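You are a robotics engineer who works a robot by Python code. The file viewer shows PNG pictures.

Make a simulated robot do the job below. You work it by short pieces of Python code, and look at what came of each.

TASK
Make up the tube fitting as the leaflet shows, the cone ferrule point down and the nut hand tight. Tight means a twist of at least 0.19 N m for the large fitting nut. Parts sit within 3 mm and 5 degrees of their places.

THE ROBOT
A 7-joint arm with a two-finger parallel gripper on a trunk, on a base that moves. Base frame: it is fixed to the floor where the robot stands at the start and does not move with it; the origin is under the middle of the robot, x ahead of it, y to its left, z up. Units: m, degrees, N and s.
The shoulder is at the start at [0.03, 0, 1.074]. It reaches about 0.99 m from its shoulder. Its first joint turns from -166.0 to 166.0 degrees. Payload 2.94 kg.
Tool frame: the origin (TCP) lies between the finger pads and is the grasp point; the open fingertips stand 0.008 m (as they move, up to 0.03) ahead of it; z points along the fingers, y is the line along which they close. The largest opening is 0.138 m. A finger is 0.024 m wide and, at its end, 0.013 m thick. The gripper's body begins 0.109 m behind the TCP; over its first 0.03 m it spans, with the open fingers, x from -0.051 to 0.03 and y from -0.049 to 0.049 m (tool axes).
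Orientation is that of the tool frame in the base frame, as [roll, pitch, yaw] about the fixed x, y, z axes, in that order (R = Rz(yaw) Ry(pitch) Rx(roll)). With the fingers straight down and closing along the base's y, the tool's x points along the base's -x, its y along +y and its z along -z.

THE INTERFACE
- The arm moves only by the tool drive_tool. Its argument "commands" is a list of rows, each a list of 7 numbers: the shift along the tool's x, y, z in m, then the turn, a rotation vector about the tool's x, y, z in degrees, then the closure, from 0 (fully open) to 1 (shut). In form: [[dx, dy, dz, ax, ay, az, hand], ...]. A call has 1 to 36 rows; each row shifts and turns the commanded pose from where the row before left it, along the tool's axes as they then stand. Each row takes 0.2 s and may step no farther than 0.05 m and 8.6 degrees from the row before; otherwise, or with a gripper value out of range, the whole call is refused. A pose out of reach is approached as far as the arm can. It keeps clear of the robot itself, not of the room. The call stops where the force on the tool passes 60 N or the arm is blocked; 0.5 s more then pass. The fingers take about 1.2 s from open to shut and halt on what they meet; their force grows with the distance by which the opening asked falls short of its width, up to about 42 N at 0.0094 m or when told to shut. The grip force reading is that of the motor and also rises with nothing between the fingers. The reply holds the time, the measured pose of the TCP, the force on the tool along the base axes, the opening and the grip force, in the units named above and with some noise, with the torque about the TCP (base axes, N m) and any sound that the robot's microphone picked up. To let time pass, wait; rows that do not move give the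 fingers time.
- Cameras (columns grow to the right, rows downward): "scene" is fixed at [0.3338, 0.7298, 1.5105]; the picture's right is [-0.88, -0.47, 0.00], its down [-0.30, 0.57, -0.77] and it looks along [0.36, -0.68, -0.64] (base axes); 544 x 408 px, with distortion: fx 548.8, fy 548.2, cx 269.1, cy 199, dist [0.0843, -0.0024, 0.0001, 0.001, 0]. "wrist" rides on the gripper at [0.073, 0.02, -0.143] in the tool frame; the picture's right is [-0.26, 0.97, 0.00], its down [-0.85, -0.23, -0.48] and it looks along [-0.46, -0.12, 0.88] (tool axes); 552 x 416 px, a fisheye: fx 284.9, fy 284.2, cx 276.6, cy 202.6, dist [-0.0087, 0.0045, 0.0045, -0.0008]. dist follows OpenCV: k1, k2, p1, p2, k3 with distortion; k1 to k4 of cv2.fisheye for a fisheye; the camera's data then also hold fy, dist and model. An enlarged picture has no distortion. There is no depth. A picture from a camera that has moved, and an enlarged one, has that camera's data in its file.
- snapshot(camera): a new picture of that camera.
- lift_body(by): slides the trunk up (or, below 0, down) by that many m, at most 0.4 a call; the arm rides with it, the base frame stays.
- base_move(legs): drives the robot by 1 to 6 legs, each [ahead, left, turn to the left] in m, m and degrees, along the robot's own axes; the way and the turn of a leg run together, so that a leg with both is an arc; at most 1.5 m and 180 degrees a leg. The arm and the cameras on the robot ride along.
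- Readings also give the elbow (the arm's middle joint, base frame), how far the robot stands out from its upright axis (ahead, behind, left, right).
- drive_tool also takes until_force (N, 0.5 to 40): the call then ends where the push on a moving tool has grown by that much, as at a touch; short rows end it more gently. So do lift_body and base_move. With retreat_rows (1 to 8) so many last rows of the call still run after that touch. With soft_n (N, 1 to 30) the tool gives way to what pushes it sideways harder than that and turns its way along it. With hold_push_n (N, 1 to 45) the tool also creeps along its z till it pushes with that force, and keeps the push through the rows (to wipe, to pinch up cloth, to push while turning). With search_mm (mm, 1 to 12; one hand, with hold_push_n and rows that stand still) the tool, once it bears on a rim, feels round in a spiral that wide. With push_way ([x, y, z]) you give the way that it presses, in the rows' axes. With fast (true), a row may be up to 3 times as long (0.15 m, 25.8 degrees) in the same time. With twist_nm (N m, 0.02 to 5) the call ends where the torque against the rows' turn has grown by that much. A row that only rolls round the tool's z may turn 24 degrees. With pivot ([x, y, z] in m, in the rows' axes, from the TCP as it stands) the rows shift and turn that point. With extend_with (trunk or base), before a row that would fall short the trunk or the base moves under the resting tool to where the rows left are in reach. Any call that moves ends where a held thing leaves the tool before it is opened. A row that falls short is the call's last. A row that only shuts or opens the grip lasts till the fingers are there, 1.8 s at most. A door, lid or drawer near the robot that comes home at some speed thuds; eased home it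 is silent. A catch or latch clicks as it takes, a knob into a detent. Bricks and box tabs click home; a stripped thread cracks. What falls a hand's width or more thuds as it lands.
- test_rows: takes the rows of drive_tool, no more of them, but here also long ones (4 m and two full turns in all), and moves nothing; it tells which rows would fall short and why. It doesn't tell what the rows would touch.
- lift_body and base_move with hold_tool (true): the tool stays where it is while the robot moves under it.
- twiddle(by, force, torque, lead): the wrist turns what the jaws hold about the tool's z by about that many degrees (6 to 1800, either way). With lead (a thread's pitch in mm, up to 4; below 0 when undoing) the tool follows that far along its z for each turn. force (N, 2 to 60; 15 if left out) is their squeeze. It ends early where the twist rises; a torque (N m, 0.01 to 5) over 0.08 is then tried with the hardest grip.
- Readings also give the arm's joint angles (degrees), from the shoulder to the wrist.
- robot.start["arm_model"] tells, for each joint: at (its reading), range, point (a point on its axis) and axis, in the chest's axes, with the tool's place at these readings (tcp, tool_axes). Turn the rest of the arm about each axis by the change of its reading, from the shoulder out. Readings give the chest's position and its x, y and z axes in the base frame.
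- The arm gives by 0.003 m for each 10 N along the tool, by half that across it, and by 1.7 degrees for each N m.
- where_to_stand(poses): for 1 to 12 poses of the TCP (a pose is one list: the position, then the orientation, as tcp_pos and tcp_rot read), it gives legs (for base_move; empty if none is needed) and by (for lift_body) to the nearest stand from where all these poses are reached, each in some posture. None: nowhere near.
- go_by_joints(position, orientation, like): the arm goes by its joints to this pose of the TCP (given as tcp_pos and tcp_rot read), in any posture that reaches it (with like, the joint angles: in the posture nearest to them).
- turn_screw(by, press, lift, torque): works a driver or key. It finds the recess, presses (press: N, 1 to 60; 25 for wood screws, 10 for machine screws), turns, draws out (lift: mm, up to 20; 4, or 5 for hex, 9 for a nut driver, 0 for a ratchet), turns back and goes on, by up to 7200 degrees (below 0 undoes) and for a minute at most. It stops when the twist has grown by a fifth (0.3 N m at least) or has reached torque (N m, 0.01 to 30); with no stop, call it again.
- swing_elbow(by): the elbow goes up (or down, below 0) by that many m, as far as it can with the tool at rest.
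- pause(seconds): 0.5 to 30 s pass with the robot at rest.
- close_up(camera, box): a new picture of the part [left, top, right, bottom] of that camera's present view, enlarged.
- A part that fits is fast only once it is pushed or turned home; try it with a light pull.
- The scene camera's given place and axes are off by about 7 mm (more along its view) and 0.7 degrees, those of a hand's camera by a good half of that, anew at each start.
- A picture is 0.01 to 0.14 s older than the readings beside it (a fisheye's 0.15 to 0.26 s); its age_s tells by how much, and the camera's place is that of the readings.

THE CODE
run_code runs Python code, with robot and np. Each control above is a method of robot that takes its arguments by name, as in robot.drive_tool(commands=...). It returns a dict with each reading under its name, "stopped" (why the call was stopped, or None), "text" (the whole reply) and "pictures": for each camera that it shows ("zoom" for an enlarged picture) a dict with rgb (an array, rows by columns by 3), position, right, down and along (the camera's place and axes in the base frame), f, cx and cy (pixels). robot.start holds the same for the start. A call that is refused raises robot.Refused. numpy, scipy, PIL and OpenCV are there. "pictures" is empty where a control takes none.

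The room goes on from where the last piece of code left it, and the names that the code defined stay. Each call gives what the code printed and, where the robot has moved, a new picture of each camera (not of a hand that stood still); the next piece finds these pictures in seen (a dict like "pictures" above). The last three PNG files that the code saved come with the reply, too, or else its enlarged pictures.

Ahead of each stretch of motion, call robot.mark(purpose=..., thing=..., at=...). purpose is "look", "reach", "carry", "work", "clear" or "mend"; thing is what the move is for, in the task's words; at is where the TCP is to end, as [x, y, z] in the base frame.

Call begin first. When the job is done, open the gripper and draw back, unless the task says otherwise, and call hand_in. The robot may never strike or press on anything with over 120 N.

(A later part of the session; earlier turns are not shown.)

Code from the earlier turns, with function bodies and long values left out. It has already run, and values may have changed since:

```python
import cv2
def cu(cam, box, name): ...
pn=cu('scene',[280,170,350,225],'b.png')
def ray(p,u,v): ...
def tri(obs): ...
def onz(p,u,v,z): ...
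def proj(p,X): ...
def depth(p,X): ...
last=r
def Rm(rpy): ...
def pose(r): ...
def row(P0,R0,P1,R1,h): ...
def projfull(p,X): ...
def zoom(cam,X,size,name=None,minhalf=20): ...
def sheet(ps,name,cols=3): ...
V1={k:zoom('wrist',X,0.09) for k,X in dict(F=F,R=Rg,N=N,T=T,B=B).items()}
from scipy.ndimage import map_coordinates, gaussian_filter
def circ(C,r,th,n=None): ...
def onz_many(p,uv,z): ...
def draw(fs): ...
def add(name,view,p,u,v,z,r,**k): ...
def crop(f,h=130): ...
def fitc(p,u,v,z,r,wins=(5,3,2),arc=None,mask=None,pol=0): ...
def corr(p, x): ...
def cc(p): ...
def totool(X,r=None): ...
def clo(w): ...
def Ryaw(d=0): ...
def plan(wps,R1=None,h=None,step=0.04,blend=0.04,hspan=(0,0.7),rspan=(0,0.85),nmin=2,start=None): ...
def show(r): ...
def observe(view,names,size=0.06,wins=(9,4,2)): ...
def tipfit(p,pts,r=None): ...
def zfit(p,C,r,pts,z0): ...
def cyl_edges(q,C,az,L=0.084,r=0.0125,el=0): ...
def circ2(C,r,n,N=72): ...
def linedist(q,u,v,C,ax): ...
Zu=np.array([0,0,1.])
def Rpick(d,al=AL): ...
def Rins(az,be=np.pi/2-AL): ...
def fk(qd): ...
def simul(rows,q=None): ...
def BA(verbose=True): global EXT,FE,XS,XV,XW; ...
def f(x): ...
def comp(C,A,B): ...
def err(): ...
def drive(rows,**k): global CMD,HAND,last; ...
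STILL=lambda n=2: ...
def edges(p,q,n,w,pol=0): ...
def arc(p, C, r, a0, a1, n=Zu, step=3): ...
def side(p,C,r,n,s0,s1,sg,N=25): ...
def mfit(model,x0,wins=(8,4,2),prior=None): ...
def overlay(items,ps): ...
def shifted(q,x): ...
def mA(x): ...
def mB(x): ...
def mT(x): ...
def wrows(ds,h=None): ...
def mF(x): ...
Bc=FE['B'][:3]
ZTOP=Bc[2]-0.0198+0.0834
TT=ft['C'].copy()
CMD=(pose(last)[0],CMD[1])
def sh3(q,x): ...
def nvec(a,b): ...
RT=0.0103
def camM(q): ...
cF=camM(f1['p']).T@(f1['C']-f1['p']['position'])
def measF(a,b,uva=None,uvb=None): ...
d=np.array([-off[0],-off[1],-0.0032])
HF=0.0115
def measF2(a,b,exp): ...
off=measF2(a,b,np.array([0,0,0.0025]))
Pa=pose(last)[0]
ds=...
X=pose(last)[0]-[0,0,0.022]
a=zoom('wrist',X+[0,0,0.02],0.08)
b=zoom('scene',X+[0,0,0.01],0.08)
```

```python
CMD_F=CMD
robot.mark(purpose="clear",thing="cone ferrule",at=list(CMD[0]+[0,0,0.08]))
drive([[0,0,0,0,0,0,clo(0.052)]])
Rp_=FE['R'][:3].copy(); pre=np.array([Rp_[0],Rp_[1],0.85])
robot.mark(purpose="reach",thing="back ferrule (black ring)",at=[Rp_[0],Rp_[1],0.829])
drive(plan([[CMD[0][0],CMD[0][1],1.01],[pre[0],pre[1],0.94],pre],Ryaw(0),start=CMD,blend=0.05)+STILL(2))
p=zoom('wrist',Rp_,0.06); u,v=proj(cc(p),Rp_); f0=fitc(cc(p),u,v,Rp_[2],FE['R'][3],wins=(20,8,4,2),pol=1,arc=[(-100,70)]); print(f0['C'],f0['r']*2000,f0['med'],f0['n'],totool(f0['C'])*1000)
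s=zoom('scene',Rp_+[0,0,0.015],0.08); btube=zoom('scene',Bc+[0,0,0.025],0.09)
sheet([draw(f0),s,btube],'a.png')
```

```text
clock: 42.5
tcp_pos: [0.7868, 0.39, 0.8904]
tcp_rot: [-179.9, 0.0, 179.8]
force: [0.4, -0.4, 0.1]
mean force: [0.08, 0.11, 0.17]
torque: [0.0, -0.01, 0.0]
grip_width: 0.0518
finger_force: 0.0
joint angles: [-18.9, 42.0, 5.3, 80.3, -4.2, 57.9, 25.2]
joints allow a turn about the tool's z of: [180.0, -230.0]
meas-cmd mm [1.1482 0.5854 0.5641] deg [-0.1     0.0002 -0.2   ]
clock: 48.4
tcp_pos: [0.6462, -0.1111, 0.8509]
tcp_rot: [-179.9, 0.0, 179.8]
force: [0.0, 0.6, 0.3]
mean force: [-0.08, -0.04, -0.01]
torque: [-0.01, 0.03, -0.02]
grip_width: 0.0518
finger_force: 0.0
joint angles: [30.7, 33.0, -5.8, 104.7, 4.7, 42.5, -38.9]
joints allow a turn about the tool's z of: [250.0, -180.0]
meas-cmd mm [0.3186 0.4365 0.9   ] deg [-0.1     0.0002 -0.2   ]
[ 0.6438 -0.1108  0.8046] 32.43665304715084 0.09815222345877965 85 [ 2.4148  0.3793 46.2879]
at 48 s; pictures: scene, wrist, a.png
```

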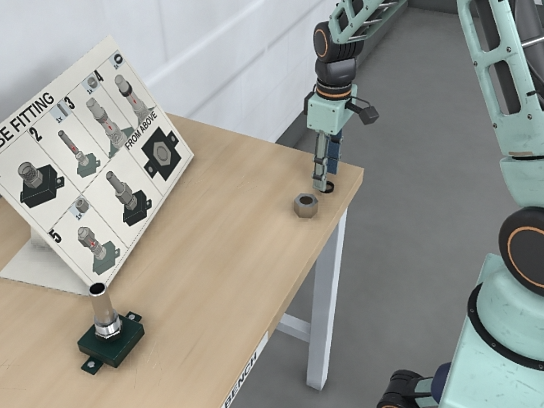

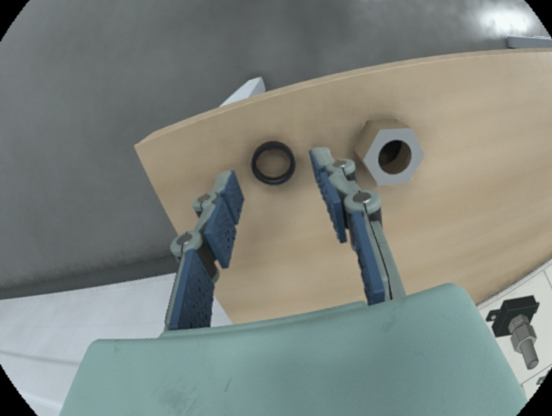

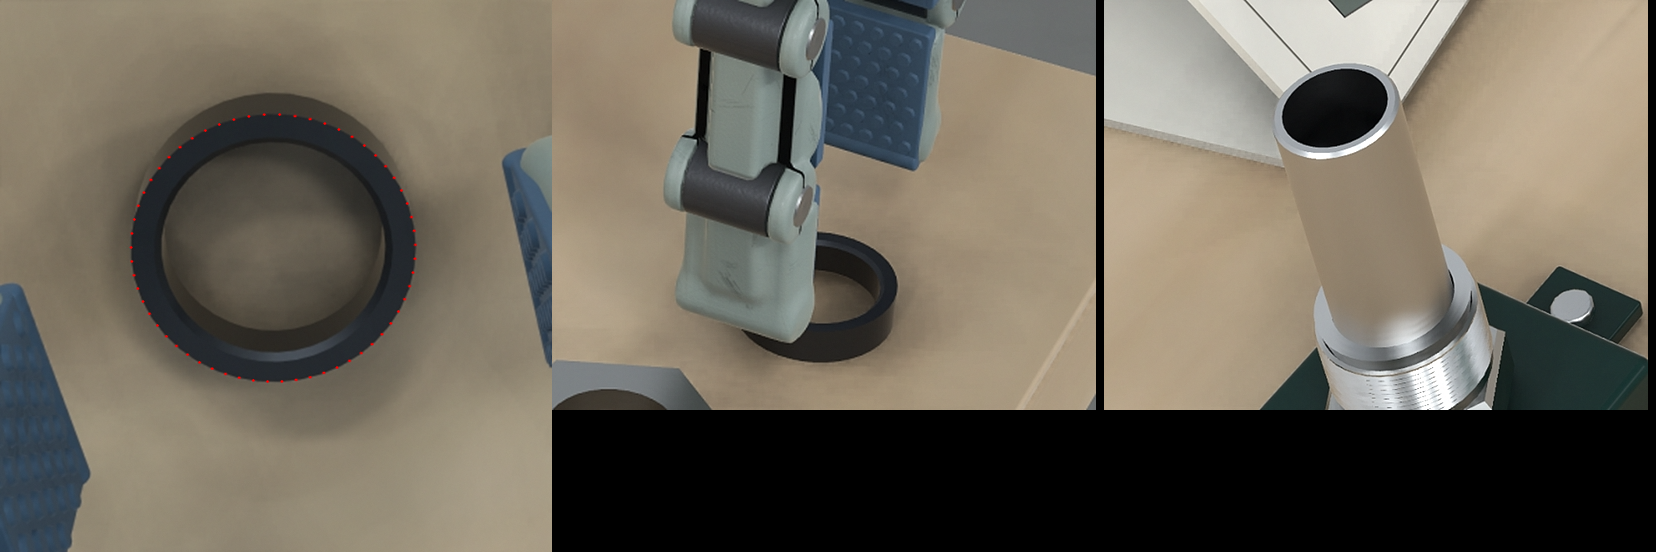

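```python
CAMT=np.array([0.0728,0.0199,-0.1427])
def intool(p,C):
    # p: uncorrected wrist picture; point C found with cc(p)
    return pose(last)[1].T@(C-p['position'])+CAMT
def bysize(f,r): return f['p']['position']+(f['C']-f['p']['position'])*r/f['r']
t0=intool(p,bysize(f0,0.01617)); print(t0*1000,intool(p,f0['C'])*1000)
tg=CMD[0]+CMD[1]@(t0-[0,0,0.0295-0.0052]); print(tg)
robot.mark(purpose="reach",thing="back ferrule (black ring)",at=list(tg))
drive(plan([tg],Ryaw(0),step=0.01,start=CMD)+STILL(2))
p=zoom('wrist',Rp_,0.06); u,v=proj(cc(p),p['position']+CMD[1]@([0,0,0.0243]-CAMT)); f0=fitc(cc(p),u,v,Rp_[2],FE['R'][3],wins=(16,8,4,2),pol=1,arc=[(-100,70)]); t0=intool(p,bysize(f0,0.01617)); print(f0['C'],f0['r']*2000,f0['med'],f0['n'],t0*1000)
ims=[draw(f0)]
if f0['n']>70 and abs(t0[0])<0.003 and abs(t0[1])<0.003 and 0.022<t0[2]<0.0257:
    drive([[0,0,0,0,0,0,clo(0.0275)]]*2)
    p=zoom('wrist',Rp_,0.06); u,v=proj(cc(p),p['position']+CMD[1]@([t0[0],-0.0003,t0[2]]-CAMT)); f1=fitc(cc(p),u,v,Rp_[2],0.0162,wins=(12,6,3,2),pol=1,arc=[(-80,60),(130,210)]); tR=intool(p,bysize(f1,0.01617)); print(f1['C'],f1['r']*2000,f1['med'],f1['n'],tR*1000)
    ims+=[draw(f1),zoom('scene',Rp_,0.07)]
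sheet(ims,'a.png')
```

```text
[ 2.859  -0.6612 45.8458] [ 2.6401 -0.7183 46.4248]
[ 0.643  -0.1122  0.8285]
clock: 49.7
tcp_pos: [0.6432, -0.1115, 0.8307]
tcp_rot: [-179.9, 0.1, 179.8]
force: [1.4, -0.8, 1.6]
mean force: [0.03, -0.34, 1.71]
torque: [0.02, 0.01, -0.03]
grip_width: 0.0518
finger_force: 0.1
joint angles: [31.2, 35.1, -5.5, 105.5, 5.0, 39.5, -39.5]
joints allow a turn about the tool's z of: [260.0, -180.0]
meas-cmd mm [0.1775 0.6977 2.2458] deg [-0.1002 -0.0998 -0.2001]
[ 0.6439 -0.1119  0.8046] 32.29597448147435 0.12986969789010294 85 [ 0.1069 -0.2957 24.3854]
clock: 50.9
tcp_pos: [0.6424, -0.1113, 0.83]
tcp_rot: [-179.9, 0.1, 179.8]
force: [-0.2, 0.2, 2.7]
mean force: [0.04, 0.08, 2.74]
torque: [-0.02, 0.01, -0.04]
grip_width: 0.0324
finger_force: 15.6
joint angles: [31.2, 35.1, -5.5, 105.6, 5.0, 39.5, -39.4]
joints allow a turn about the tool's z of: [260.0, -180.0]
meas-cmd mm [-0.6225  0.8977  1.5458] deg [-0.1002 -0.0998 -0.2001]
[ 0.6439 -0.1116  0.8046] 32.29423626499968 0.10613016328151864 103 [-0.3043 -0.3531 24.5958]
at 51 s; pictures: scene, wrist, a.png
```

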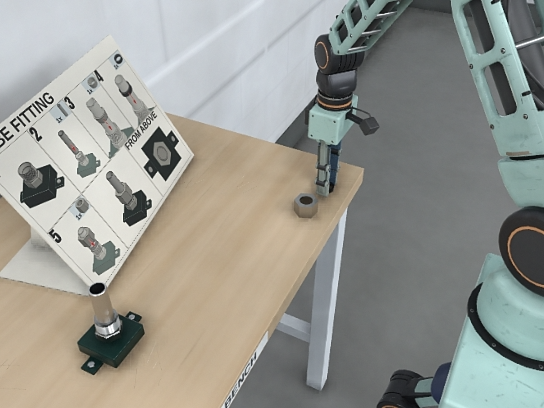

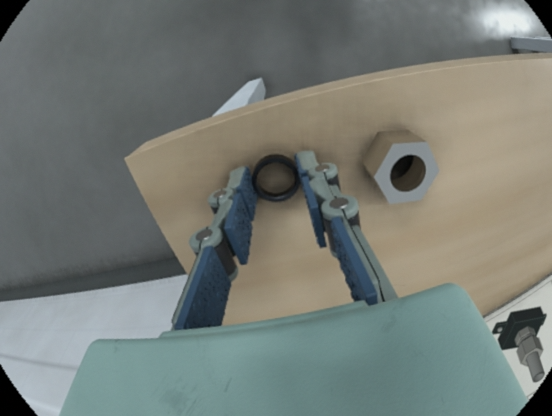

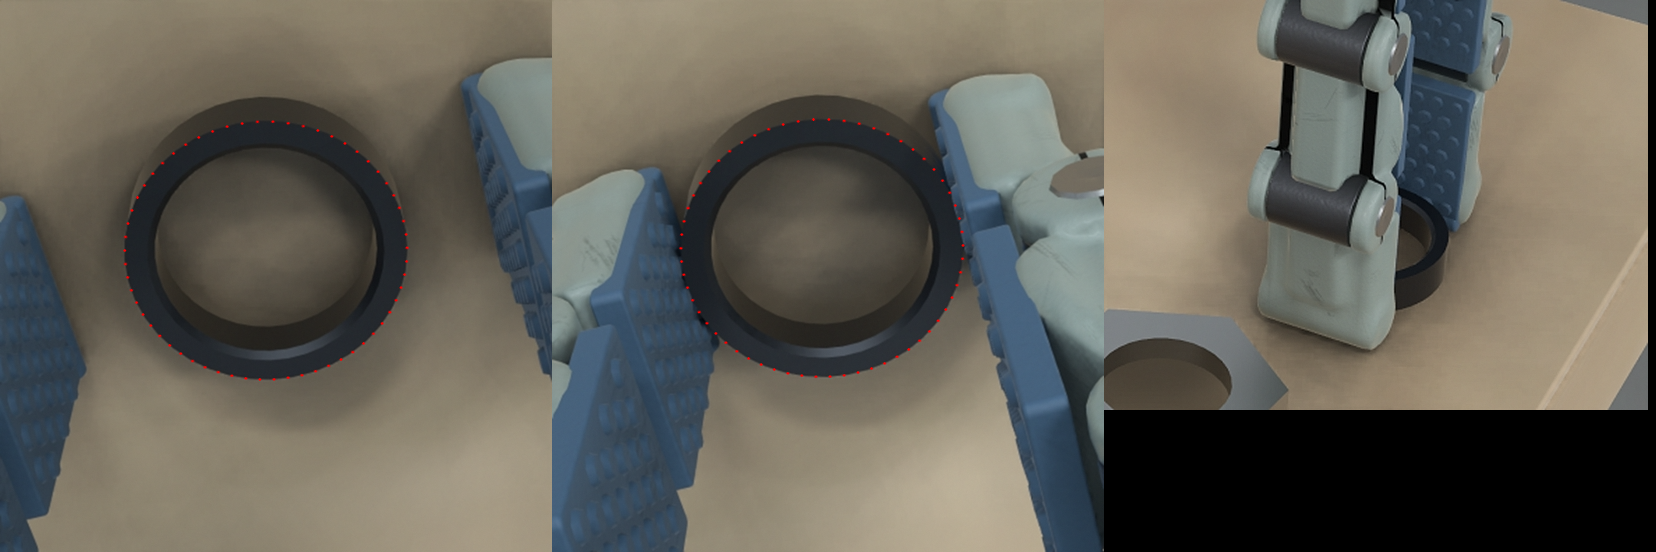

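```python
pnut=zoom('wrist',FE['N'][:3],0.075); CMD_nutview=CMD
fR=f1; cR=camM(fR['p']).T@(bysize(fR,0.01615)-fR['p']['position']); HR=0.0076
q=cc(btube); u,v=proj(q,TT); ft=fitc(q,u,v,ZTOP,0.0103,wins=(12,4,2),pol=1); print('tube top',ft['C'],ft['r']*2000,ft['med'],'was',TT)
TT0=TT.copy(); TT=ft['C'].copy()
AX=np.array([0.7847,0.3883,0.9227])
tg=AX+(TT-TT0)+[0,0,0.006+HR]-Ryaw(0)@tR; print(tg)
robot.mark(purpose="carry",thing="back ferrule (black ring)",at=[tg[0],tg[1],Bc[2]+0.036])
drive(plan([[CMD[0][0],CMD[0][1],0.95],[tg[0],tg[1],1.015],tg],Ryaw(0),start=CMD,blend=0.06)+STILL(3))
a=zoom('wrist',TT+[0,0,0.01],0.055); b=zoom('scene',TT+[0,0,0.005],0.06)
sheet([a,b,pnut],'a.png')
```

```text
tube top [0.787  0.3875 0.9224] 20.60522679413323 0.08692864605961648 was [0.7867 0.387  0.9224]
[0.7847 0.3891 0.9609]
clock: 56.6
tcp_pos: [0.7854, 0.3902, 0.9612]
tcp_rot: [-179.9, 0.1, 179.8]
force: [0.2, 0.1, -0.4]
mean force: [0.16, 0.37, 0.01]
torque: [-0.03, 0.03, -0.04]
grip_width: 0.0324
finger_force: 15.5
joint angles: [-18.6, 37.2, 5.9, 76.4, -3.9, 66.5, 25.0]
joints allow a turn about the tool's z of: [180.0, -220.0]
meas-cmd mm [0.7482 1.0514 0.3042] deg [-0.1002 -0.0998 -0.2001]
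at 57 s; pictures: scene, wrist, a.png
```

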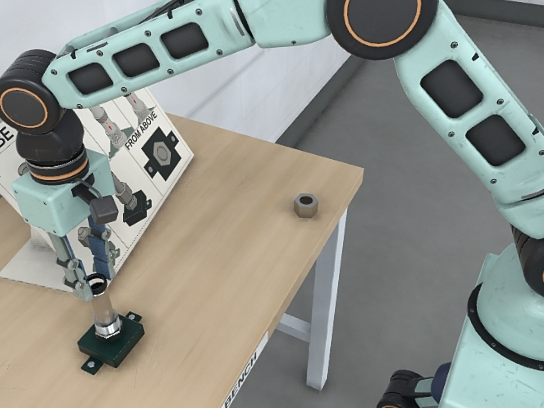

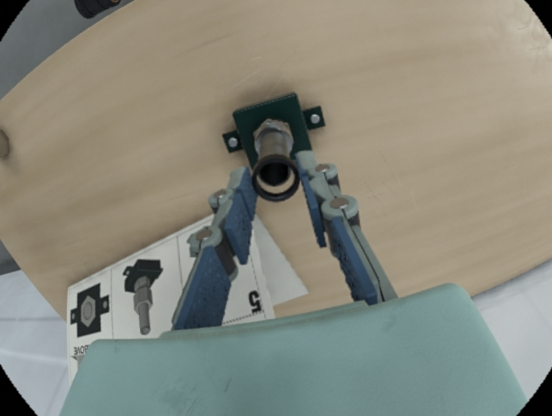

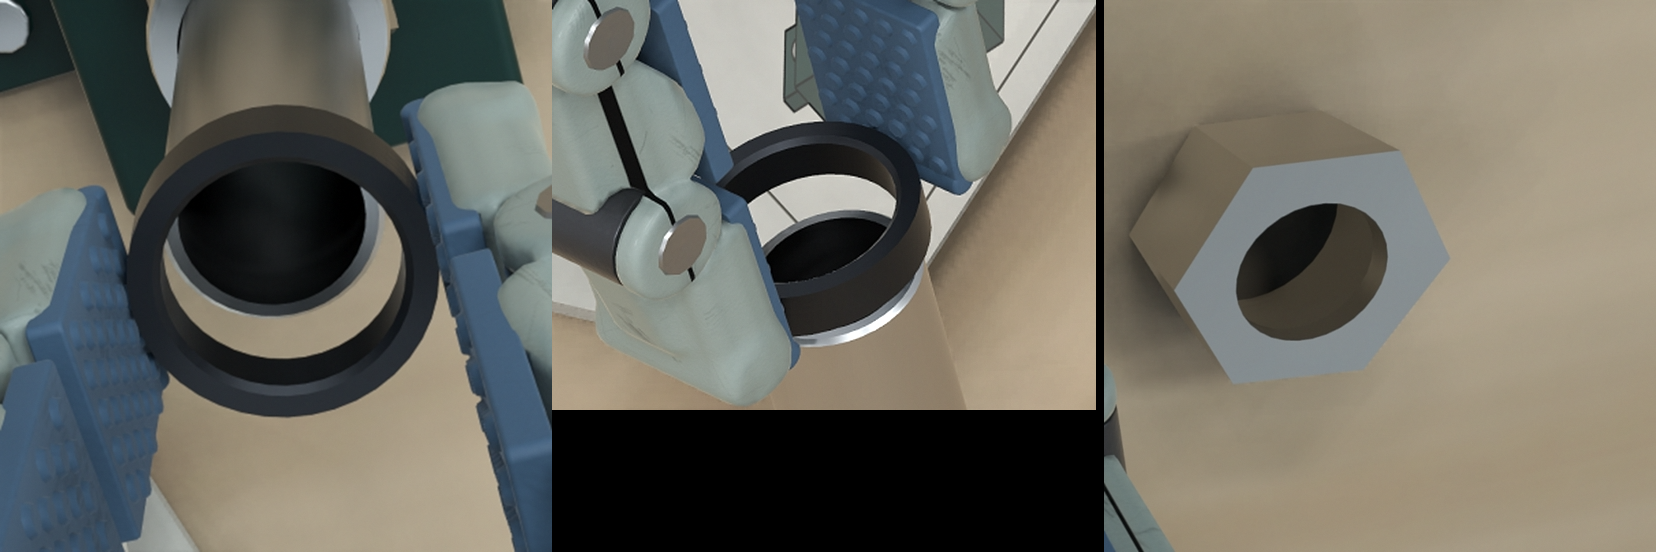

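```python
def measR(a,b,exp,wins=(12,7,4,2)):
    A,B2=cc(a),cc(b)
    def m2(x): q=shifted(B2,x); return [(q,arc(q,TT,RT,140,240),1)]
    xb=mfit(m2,[0,0],(3,2),prior=lambda x:x/0.0002); B2=shifted(B2,xb)
    def m(x):
        C=x[:3]; q=dict(A); q['position']=C-camM(A)@(cR+[x[3],x[4],0]); n=Zu; Cb=C-HR*n
        return [(q,arc(q,TT,RT,90,270),1),(q,arc(q,C,0.01615,105,235,n),1),
                (B2,arc(B2,C,0.01615,180,215,n),1),(B2,arc(B2,Cb,0.01615,-8,65,n),1),(B2,arc(B2,Cb+0.0008*n,0.0127,135,225,n),-1),(B2,arc(B2,C,0.01615,-10,80,n),0)]
    x=mfit(m,list(TT+exp+[0,0,HR])+[0,0],wins); print('bottom - tube top',(x[:3]-TT-[0,0,HR])*1000,'slip',x[3:]*1000,xb*1000)
    sheet([cv2.resize(i,None,fx=1.3,fy=1.3,interpolation=cv2.INTER_CUBIC) for i in overlay(m(x),[a,b])],'a.png')
    return x[:3]-TT-[0,0,HR]
off=measR(a,b,np.array([0,0.001,0.006]))
```

```text
fit med 0.02 inl 32 / 34
  fit med 0.24 inl 116 / 201
bottom - tube top [-0.5392  2.2458  8.1673] slip [0.0687 0.0279] [-0.0215 -0.1203]
at 57 s; pictures: a.png
```

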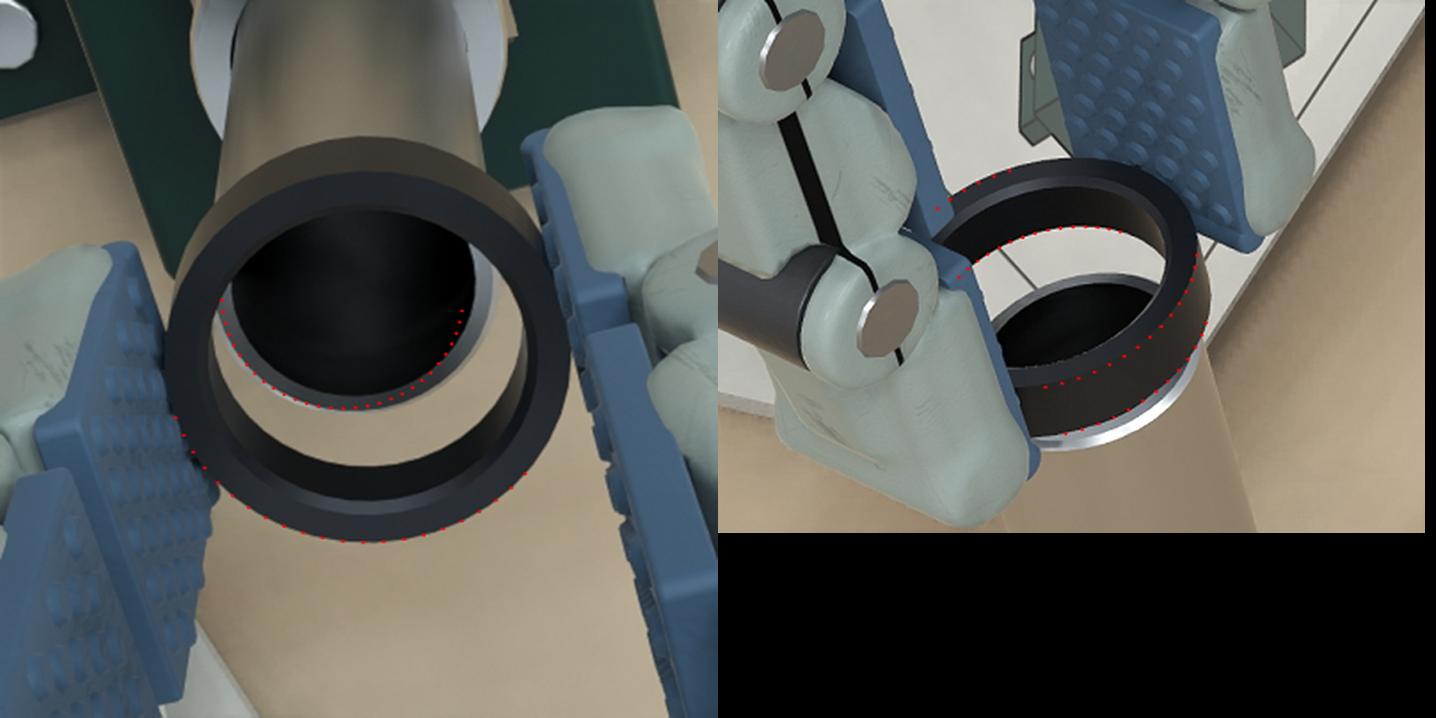

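```python
def dark(p,lim=55):
    q=dict(p); q['_g']=gaussian_filter(np.minimum(p['rgb'].astype(float),lim),(0.8,0.8,0)); return q
def measR(a,b,exp,wins=(12,7,4,2)):
    A,B2=cc(a),cc(b); Ad=dark(A,70)
    def m2(x): q=shifted(B2,x); return [(q,arc(q,TT,RT,140,240),1)]
    xb=mfit(m2,[0,0],(3,2),prior=lambda x:x/0.0002); B2=shifted(B2,xb)
    def m1(x):
        qd=dict(Ad); qd['position']=TT+[x[0],x[1],exp[2]+HR]-camM(A)@cR; return [(qd,arc(qd,TT,RT,90,270),1)]
    x1=mfit(m1,exp[:2],(16,8,3)); print('wrist only',x1*1000)
    def m(x):
        C=x[:3]; q=dict(A); qd=dict(Ad); qd['position']=q['position']=C-camM(A)@(cR+[x[3],x[4],0]); n=Zu; Cb=C-HR*n
        return [(qd,arc(q,TT,RT,90,270),1),(q,arc(q,C,0.01615,105,235,n),1),
                (B2,arc(B2,C,0.01615,175,200,n),1),(B2,arc(B2,Cb,0.01615,-8,65,n),1),(B2,arc(B2,Cb+0.0008*n,0.0127,135,215,n),-1),(B2,arc(B2,C,0.01615,-10,80,n),0)]
    x=mfit(m,list(TT+[x1[0],x1[1],exp[2]+HR])+[0,0],wins); print('bottom - tube top',(x[:3]-TT-[0,0,HR])*1000,'slip',x[3:]*1000,xb*1000)
    sheet([cv2.resize(i,None,fx=1.3,fy=1.3,interpolation=cv2.INTER_CUBIC) for i in overlay(m(x),[a,b])],'a.png')
    return x[:3]-TT-[0,0,HR]
off=measR(a,b,np.array([0,0.001,0.006]),(7,4,2))
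```

```text
fit med 0.02 inl 32 / 34
  fit med 0.17 inl 60 / 60
wrist only [1.3263 0.7002]
  fit med 0.27 inl 146 / 195
bottom - tube top [1.5822 0.6835 5.5079] slip [0.0601 0.0186] [-0.0215 -0.1203]
at 57 s; pictures: a.png
```

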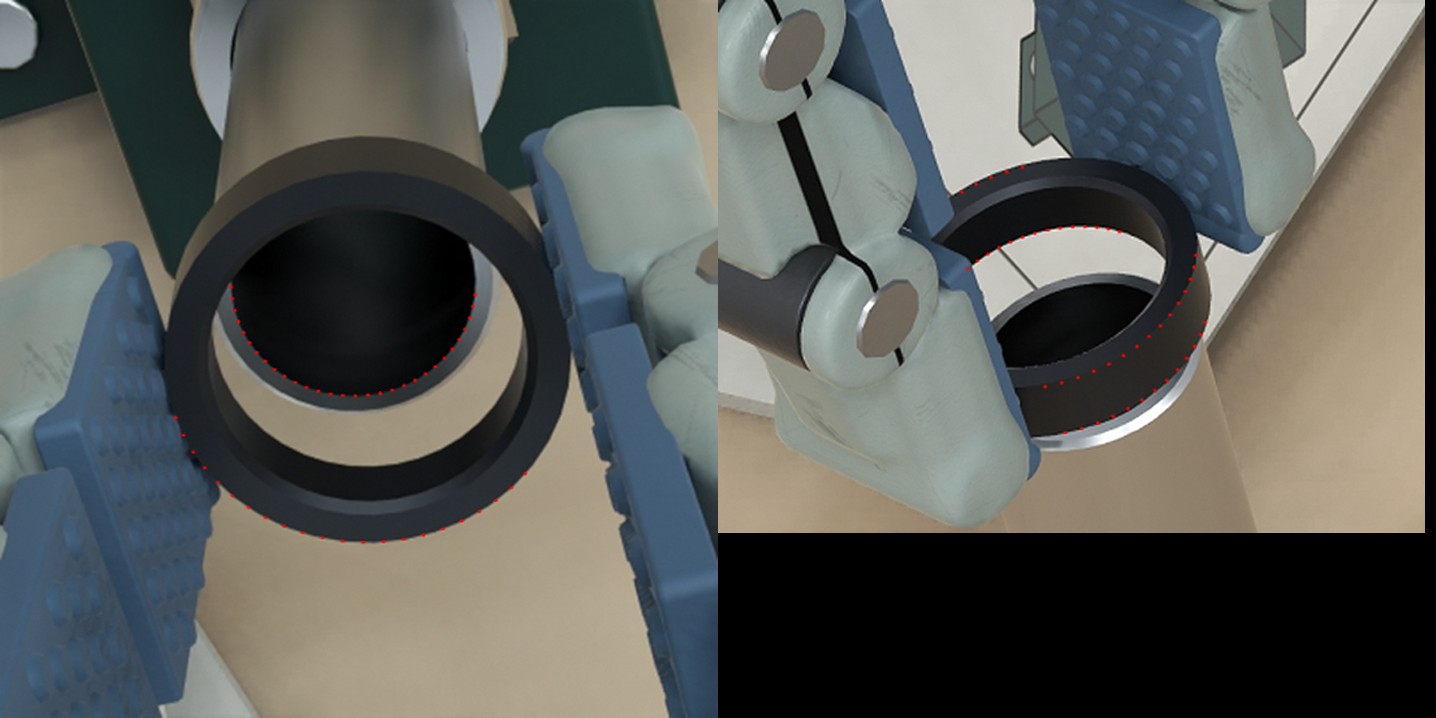

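```python
q=cc(btube)
def mm(x): C=np.array([Bc[0],Bc[1],x[0]]); return [(q,arc(q,C,0.01614,-70,70),-1)]
zF=mfit(mm,[0.8615],(5,3,2))[0]; print('ferrule top',zF)
Pa=pose(last)[0]; CA=CMD
robot.mark(purpose="carry",thing="back ferrule (black ring)",at=list(Pa+[-0.0014,-0.0006,-0.066]))
ds=[[-0.0008,-0.0004,-0.001],[-0.0006,-0.0002,-0.0015],[0,0,-0.0015],[0,0,-0.0015],[0,0,-0.002],[0,0,-0.003]]+[[-0.00005,0.00004,-0.005]]*10+[[0,0,-0.0025],[0,0,-0.0015]]+[[0,0,-0.0012]]*5
print(np.sum(ds,0))
rr=wrows(ds); drive(rr,until_force=5)
print('moved',(pose(last)[0]-Pa)*1000)
X=pose(last)[0]-[0,0,0.025]
a=zoom('wrist',X+[0,0,0.02],0.08); b=zoom('scene',X+[0,0,0.005],0.08)
sheet([a,b,overlay(mm([zF]),[btube])[0]],'a.png')
```

```text
fit med 0.18 inl 42 / 47
ferrule top 0.862648721886381
[-0.0019 -0.0002 -0.0705]
clock: 62.0
tcp_pos: [0.7844, 0.3891, 0.8925]
tcp_rot: [-179.9, 0.1, 179.8]
force: [-0.1, -0.8, 1.3]
torque: [-0.02, -0.01, 0.01]
grip_width: 0.0324
finger_force: 15.4
joint angles: [-18.9, 41.4, 5.5, 80.8, -4.3, 57.9, 25.3]
joints allow a turn about the tool's z of: [180.0, -230.0]
stopped in row 23: the force on the tool changed by as much as was asked; the commanded pose now lies on the row's line, as far along as the tool got
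meas-cmd mm [1.6482 0.1514 2.1042] deg [-0.1002 -0.0998 -0.2001]
stopped: stopped in row 23: the force on the tool changed by as much as was asked; the commanded pose now lies on the row's line, as far along as the tool got
moved [ -1.   -1.1 -68.7]
at 62 s; pictures: scene, wrist, a.png
```

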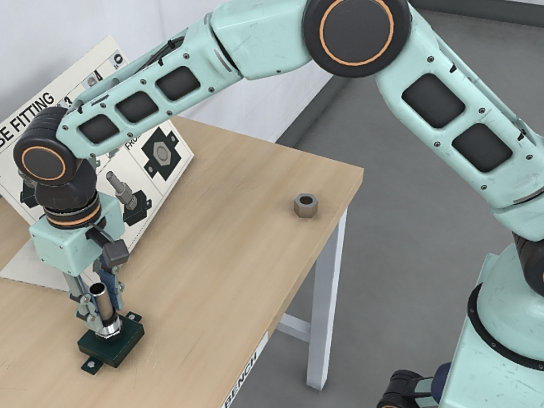

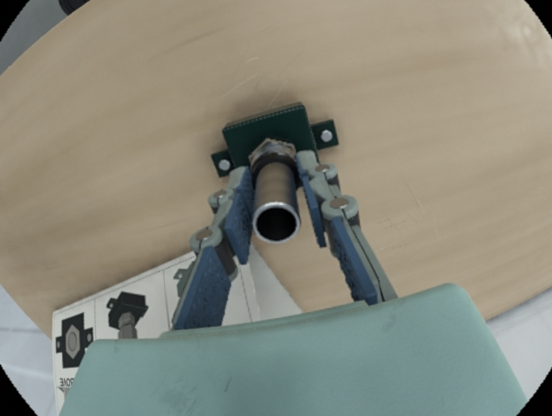

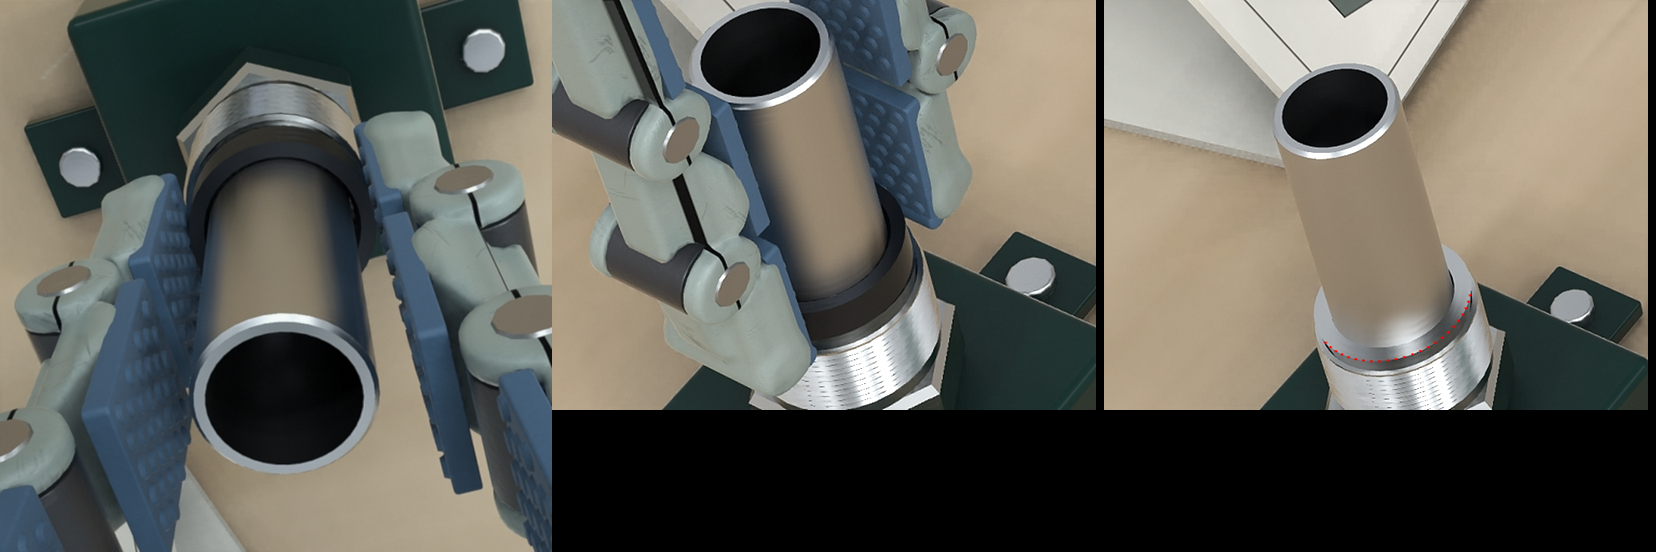

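```python
CMD=(np.array([0.78275,0.38895,0.8925]),Ryaw(0))
Np=FE['N'][:3].copy()
def hexang(p,pts,z):
    V=onz_many(cc(p),np.array(pts,float)-.5,z); c=V.mean(0); w=(V[:,0]-c[0])+1j*(V[:,1]-c[1]); return c,np.degrees(np.angle((w**6).sum())/6),abs(w).mean()
h1=hexang(pnut,[(149,168),(295,151),(346,258),(260,369),(128,383),(71,291)],Np[2]); h2=hexang(pn,[(116,221),(166,172),(256,178),(297,231),(250,279),(158,273)],Np[2]); h3=hexang(V1['N'],[(199,193),(307,179),(378,268),(343,365),(240,377),(169,293)],Np[2]); print(h1,h2,h3)
YN=np.mean([h1[1],h2[1],h3[1]]); RN=np.mean([h1[2],h2[2],h3[2]])
robot.mark(purpose="clear",thing="back ferrule (black ring)",at=list(CMD[0]+[0,0,0.08]))
drive([[0,0,0,0,0,0,clo(0.064)]])
pre=np.array([Np[0]-0.002,Np[1]-0.0005,0.873])
robot.mark(purpose="reach",thing="fitting nut",at=[pre[0],pre[1],0.837])
drive(plan([[CMD[0][0],CMD[0][1],1.01],[pre[0],pre[1],0.955],pre],Ryaw(YN),start=CMD,blend=0.05,rspan=(0.15,0.85))+STILL(2))
p=zoom('wrist',Np,0.07); u,v=proj(cc(p),Np); f0=fitc(cc(p),u,v,Np[2],FE['N'][3],wins=(20,8,4,2),pol=1); t0=intool(p,bysize(f0,0.0129)); print(f0['C'],f0['r']*2000,f0['med'],f0['n'],t0*1000)
s=zoom('scene',Np+[0,0,0.005],0.09); btube=zoom('scene',Bc+[0,0,0.025],0.09)
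sheet([draw(f0),s,btube],'a.png')
```

```text
(array([ 0.6513, -0.0278,  0.825 ]), np.float64(21.772942947996857), np.float64(0.02350330833340059)) (array([ 0.6535, -0.0271,  0.825 ]), np.float64(22.37317062977389), np.float64(0.02363548298918058)) (array([ 0.6534, -0.0274,  0.825 ]), np.float64(21.431751219734224), np.float64(0.023613844510341434))
clock: 62.8
tcp_pos: [0.7844, 0.3891, 0.8925]
tcp_rot: [-179.9, 0.1, 179.8]
force: [-0.5, -0.3, -0.2]
mean force: [-0.22, 0.28, 0.22]
torque: [0.03, -0.01, 0.03]
grip_width: 0.0635
finger_force: 0.0
joint angles: [-18.9, 41.4, 5.5, 80.8, -4.3, 57.9, 25.3]
joints allow a turn about the tool's z of: [180.0, -230.0]
meas-cmd mm [1.65 0.15 0.  ] deg [-0.1002 -0.0998 -0.2001]
clock: 67.8
tcp_pos: [0.6525, -0.0269, 0.8741]
tcp_rot: [-180.0, 0.2, -158.2]
force: [-0.2, 0.6, 0.5]
mean force: [0.09, 0.1, -0.19]
torque: [-0.03, -0.02, 0.02]
grip_width: 0.0635
finger_force: 0.1
joint angles: [24.7, 25.8, -1.6, 112.2, 1.1, 41.8, -48.8]
joints allow a turn about the tool's z of: [270.0, -180.0]
meas-cmd mm [1.0755 0.5701 1.1   ] deg [ 0.0744 -0.1857 -0.0593]
[ 0.6527 -0.0283  0.825 ] 25.776371225624565 0.13199981703373878 118 [ 1.0756 -0.8386 49.4663]
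at 68 s; pictures: scene, wrist, a.png
```

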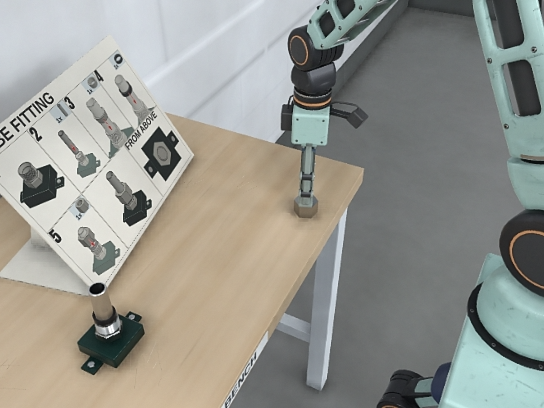

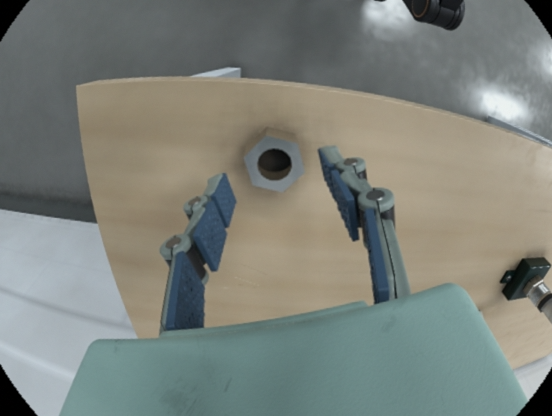

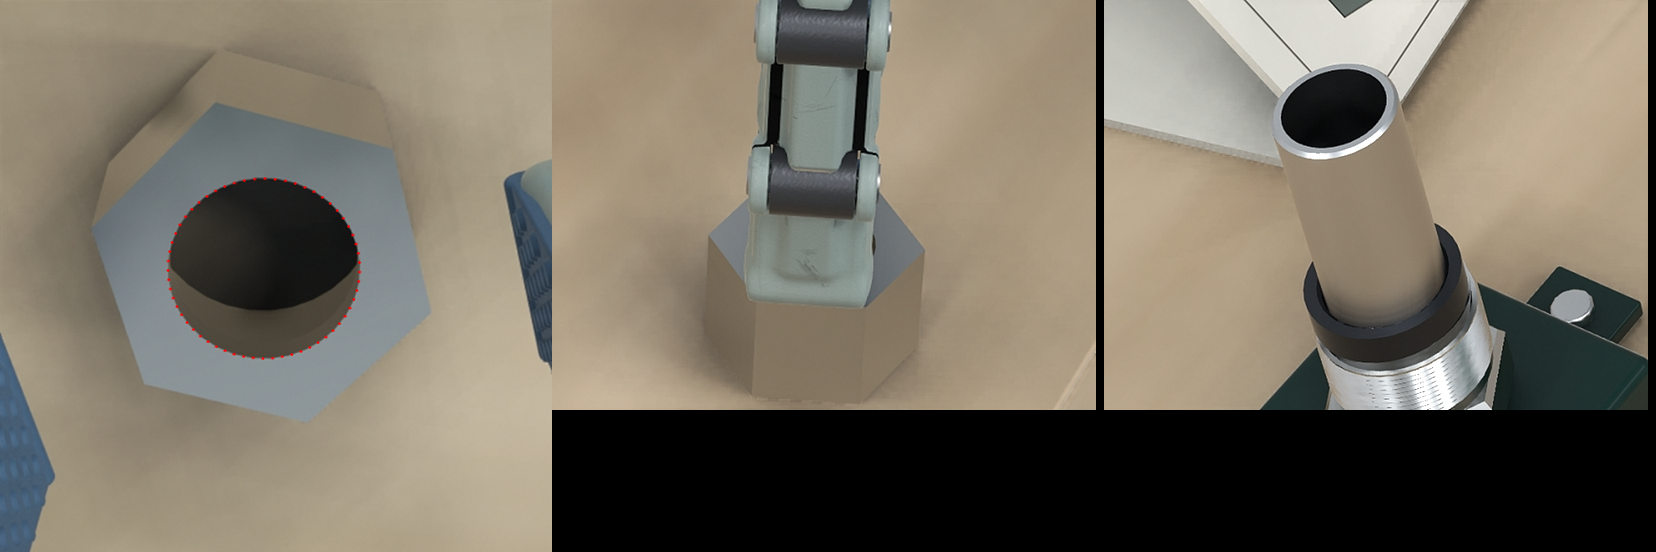

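```python
print(hexang(p,[(216,103),(394,150),(431,311),(306,423),(145,384),(92,232)],Np[2]))
tg=CMD[0]+CMD[1]@(t0-[0,-0.0003,0.011]); print(tg)
robot.mark(purpose="reach",thing="fitting nut",at=list(tg))
drive(plan([tg],None,step=0.012,start=CMD)+STILL(2))
def nutfit(guess=[0,-0.0003,0.011]):
    P,R=pose(last); p=zoom('wrist',P+R@guess,0.07); C=p['position']+R@(np.array(guess)-CAMT); u,v=proj(cc(p),C)
    f=fitc(cc(p),u,v,C[2],0.0129,wins=(16,8,4,2),pol=1); t=intool(p,bysize(f,0.0129)); print('nut',f['r']*2000,f['med'],f['n'],t*1000); return f,t
f0,t0=nutfit(); ims=[draw(f0)]
if f0['n']>90 and abs(t0[0])<0.0006 and abs(t0[1])<0.002:
    drive([[0,0,0,0,0,0,clo(0.035)]]*2)
    fN,tN=nutfit(); ims+=[draw(fN)]
sheet(ims,'a.png')
```

```text
(array([ 0.6528, -0.0283,  0.825 ]), np.float64(21.8312152210587), np.float64(0.023623683022474622))
[ 0.6506 -0.0284  0.8345]
clock: 69.3
tcp_pos: [0.6513, -0.029, 0.8351]
tcp_rot: [-180.0, 0.2, -158.2]
force: [-0.3, 0.3, -0.4]
mean force: [-0.17, -0.29, 0.07]
torque: [-0.02, -0.03, -0.01]
grip_width: 0.0635
finger_force: 0.1
joint angles: [25.1, 30.3, -1.4, 113.1, 1.2, 36.5, -49.2]
joints allow a turn about the tool's z of: [270.0, -180.0]
meas-cmd mm [ 0.6733 -0.6295  0.5663] deg [ 0.0744 -0.1857 -0.0593]
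nut 25.735863075031066 0.06614509929682548 120 [ 0.2654  0.7963 11.3944]
clock: 70.3
tcp_pos: [0.6512, -0.0289, 0.8354]
tcp_rot: [-180.0, 0.2, -158.2]
force: [0.0, 0.3, 0.4]
mean force: [0.09, 0.14, 0.01]
torque: [-0.03, -0.01, 0.01]
grip_width: 0.041
finger_force: 24.0
joint angles: [25.0, 30.2, -1.4, 113.1, 1.2, 36.5, -49.1]
joints allow a turn about the tool's z of: [270.0, -180.0]
meas-cmd mm [ 0.5733 -0.5295  0.8663] deg [ 0.0744 -0.1857 -0.0593]
nut 25.782221026381066 0.1515490829596588 120 [ 0.1601 -0.6257 11.1088]
at 70 s; pictures: scene, wrist, a.png
```

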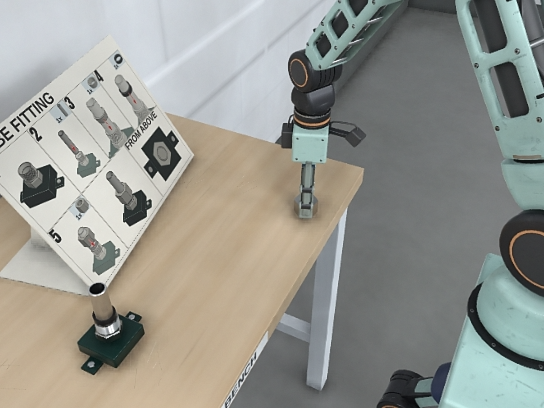

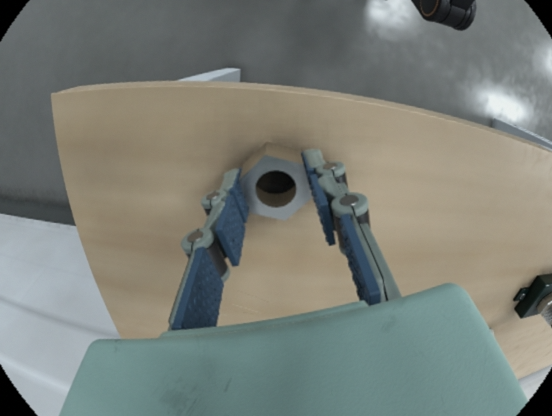

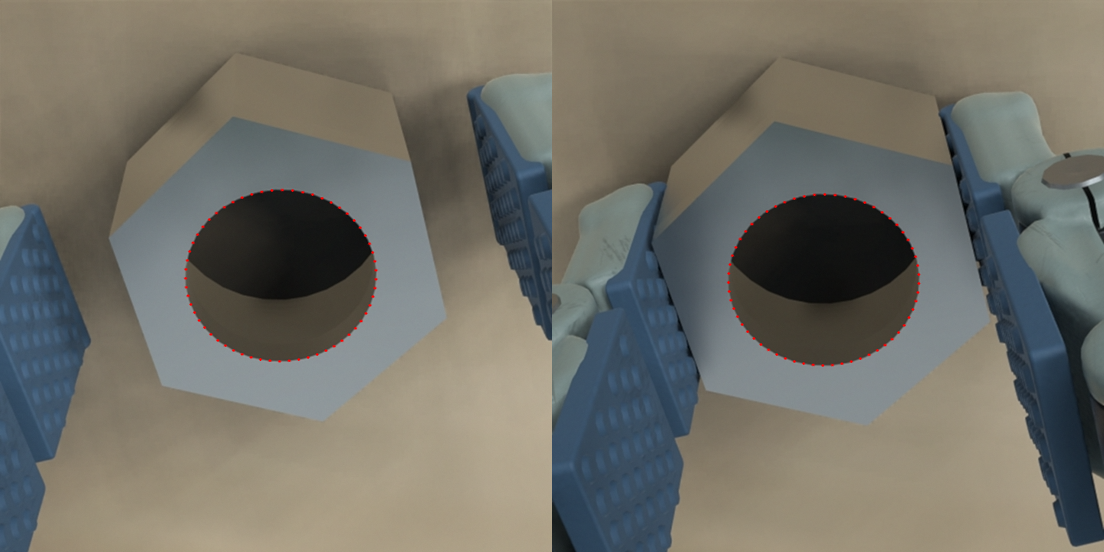

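```python
cN=camM(fN['p']).T@(bysize(fN,0.0129)-fN['p']['position'])
q=cc(pn); V=onz(q,158-.5,273-.5,Np[2]); HN=Np[2]-min([(np.linalg.norm(proj(q,[V[0],V[1],z])-[154.5,353]),z) for z in np.arange(0.79,0.81,0.0001)])[1]; print('nut height',HN)
q=cc(btube); u,v=proj(q,TT); ft=fitc(q,u,v,ZTOP,0.0103,wins=(12,4,2),pol=1); print('tube top',ft['C'],ft['r']*2000,ft['med'],'was',TT); TT=ft['C'].copy()
def mm(x): C=np.array([Bc[0]+x[1]*0.6,Bc[1]+x[1]*0.8,x[0]]); return [(q,arc(q,C,0.01615,95,125),1),(q,arc(q,C,0.01615,235,265),1),(q,arc(q,C,0.01615,-70,70),0)]
xr=mfit(mm,[0.870,0],(5,3,2)); print('ring top',xr)
RY=Ryaw(144); tg=np.array([0.7842,0.3884,0.9229+0.006+HN+tN[2]])
rows=plan([[CMD[0][0],CMD[0][1],0.96],[tg[0],tg[1],1.02],tg],RY,start=CMD,blend=0.06,rspan=(0.05,0.93))+STILL(3)
tr=robot.test_rows(commands=rows)['text']; print(len(rows),tr,simul(rows)[-1])
if 'every row' in tr:
    robot.mark(purpose="carry",thing="fitting nut",at=[tg[0],tg[1],Bc[2]+HN+tN[2]])
    drive(rows)
    a=zoom('wrist',TT+[0,0,0.015],0.07); b=zoom('scene',TT+[0,0,0.012],0.075)
    sheet([a,b,overlay(mm(xr),[btube])[0]],'a.png')
```

```text
nut height 0.027965740967077934
tube top [0.7871 0.3877 0.9224] 20.604172268627902 0.09658165379498339 was [0.787  0.3875 0.9224]
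  fit med 0.01 inl 67 / 67
ring top [0.8705 0.0006]
30 every row is in reach [  -4.1152   39.4054   29.6834   76.0964  -19.807    69.4212 -109.0118]
clock: 76.4
tcp_pos: [0.7884, 0.3887, 0.9681]
tcp_rot: [-179.9, 0.1, -36.3]
force: [0.5, 0.5, -1.2]
mean force: [0.03, -0.16, -1.52]
torque: [-0.01, 0.02, 0.01]
grip_width: 0.041
finger_force: 24.6
joint angles: [-4.4, 39.7, 29.3, 75.6, -19.5, 69.5, -109.1]
joints allow a turn about the tool's z of: [320.0, -80.0]
meas-cmd mm [4.2    0.3    0.1254] deg [ 0.1397  0.0218 -0.3001]
at 76 s; pictures: scene, wrist, a.png
```

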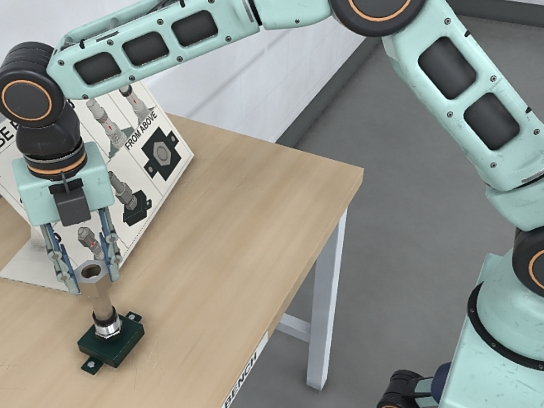

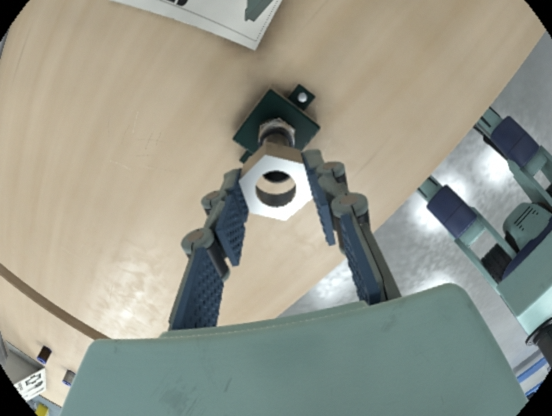

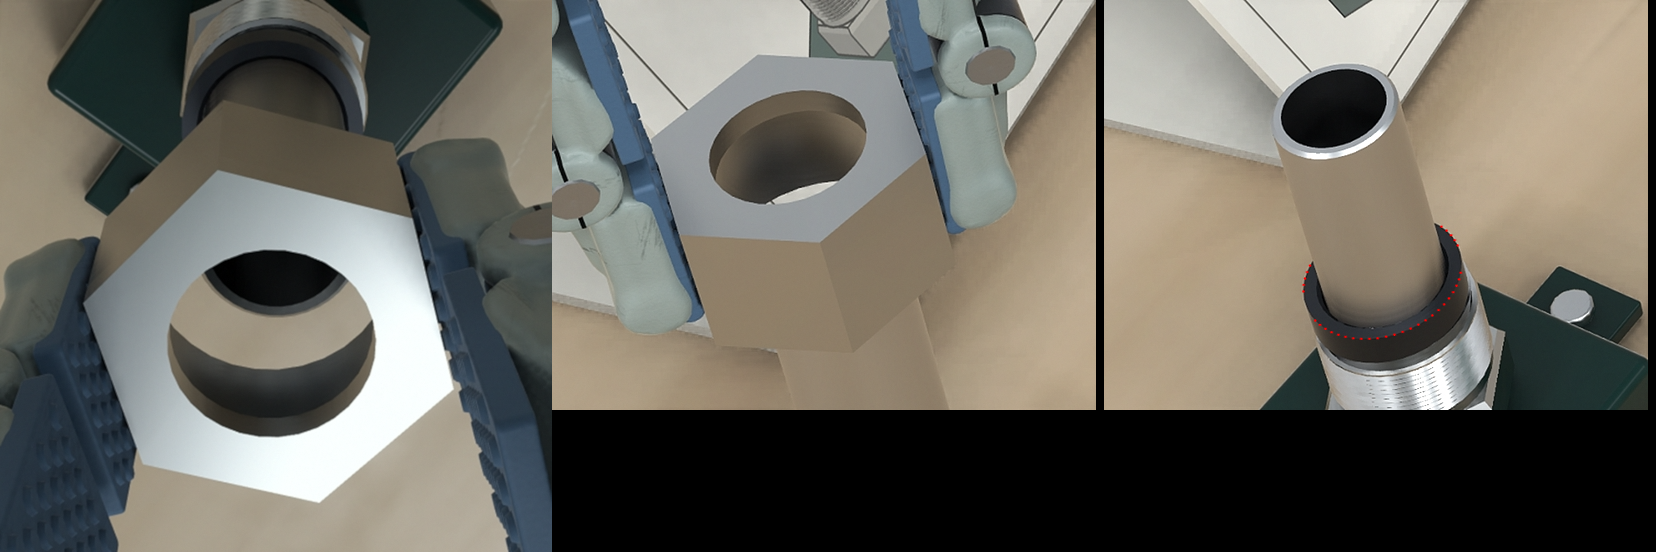

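```python
def measN(a,b,exp,half=50,uvb=None):
    A,B2=cc(a),shifted(cc(b),[-0.00005,-0.0001]); Ad=dark(A,70)
    def m1(x):
        qd=dict(Ad); qd['position']=TT+[x[0],x[1],exp[2]]-camM(A)@cN; return [(qd,arc(qd,TT,RT,180-half,180+half,step=2),1)]
    x1=mfit(m1,exp[:2],(24,12,6,3)); print('wrist only',x1*1000)
    C0=TT+[x1[0],x1[1],exp[2]]; print(proj(B2,C0))
    def m(x):
        C=x[:3]; q=dict(A); qd=dict(Ad); qd['position']=q['position']=C-camM(A)@(cN+[x[3],x[4],0])
        return [(qd,arc(q,TT,RT,180-half,180+half,step=2),1),(q,arc(q,C,0.0129,0,360,step=6),1),(B2,arc(B2,C,0.0129,0,360,step=6),1)]
    x=mfit(m,list(C0)+[0,0],(12,6,3,2)); print('nut top - tube top',(x[:3]-TT)*1000,'slip',x[3:]*1000)
    sheet([cv2.resize(i,None,fx=1.3,fy=1.3,interpolation=cv2.INTER_CUBIC) for i in overlay(m(x),[a,b])],'a.png')
    return x[:3]-TT
off=measN(a,b,np.array([0,0,0.034]))
```

```text
fit med 0.02 inl 50 / 50
wrist only [0.881 0.819]
[236.3888 152.7127]
  fit med 0.16 inl 161 / 170
nut top - tube top [ 1.142   0.4109 35.1069] slip [0.0388 0.036 ]
at 76 s; pictures: a.png
```

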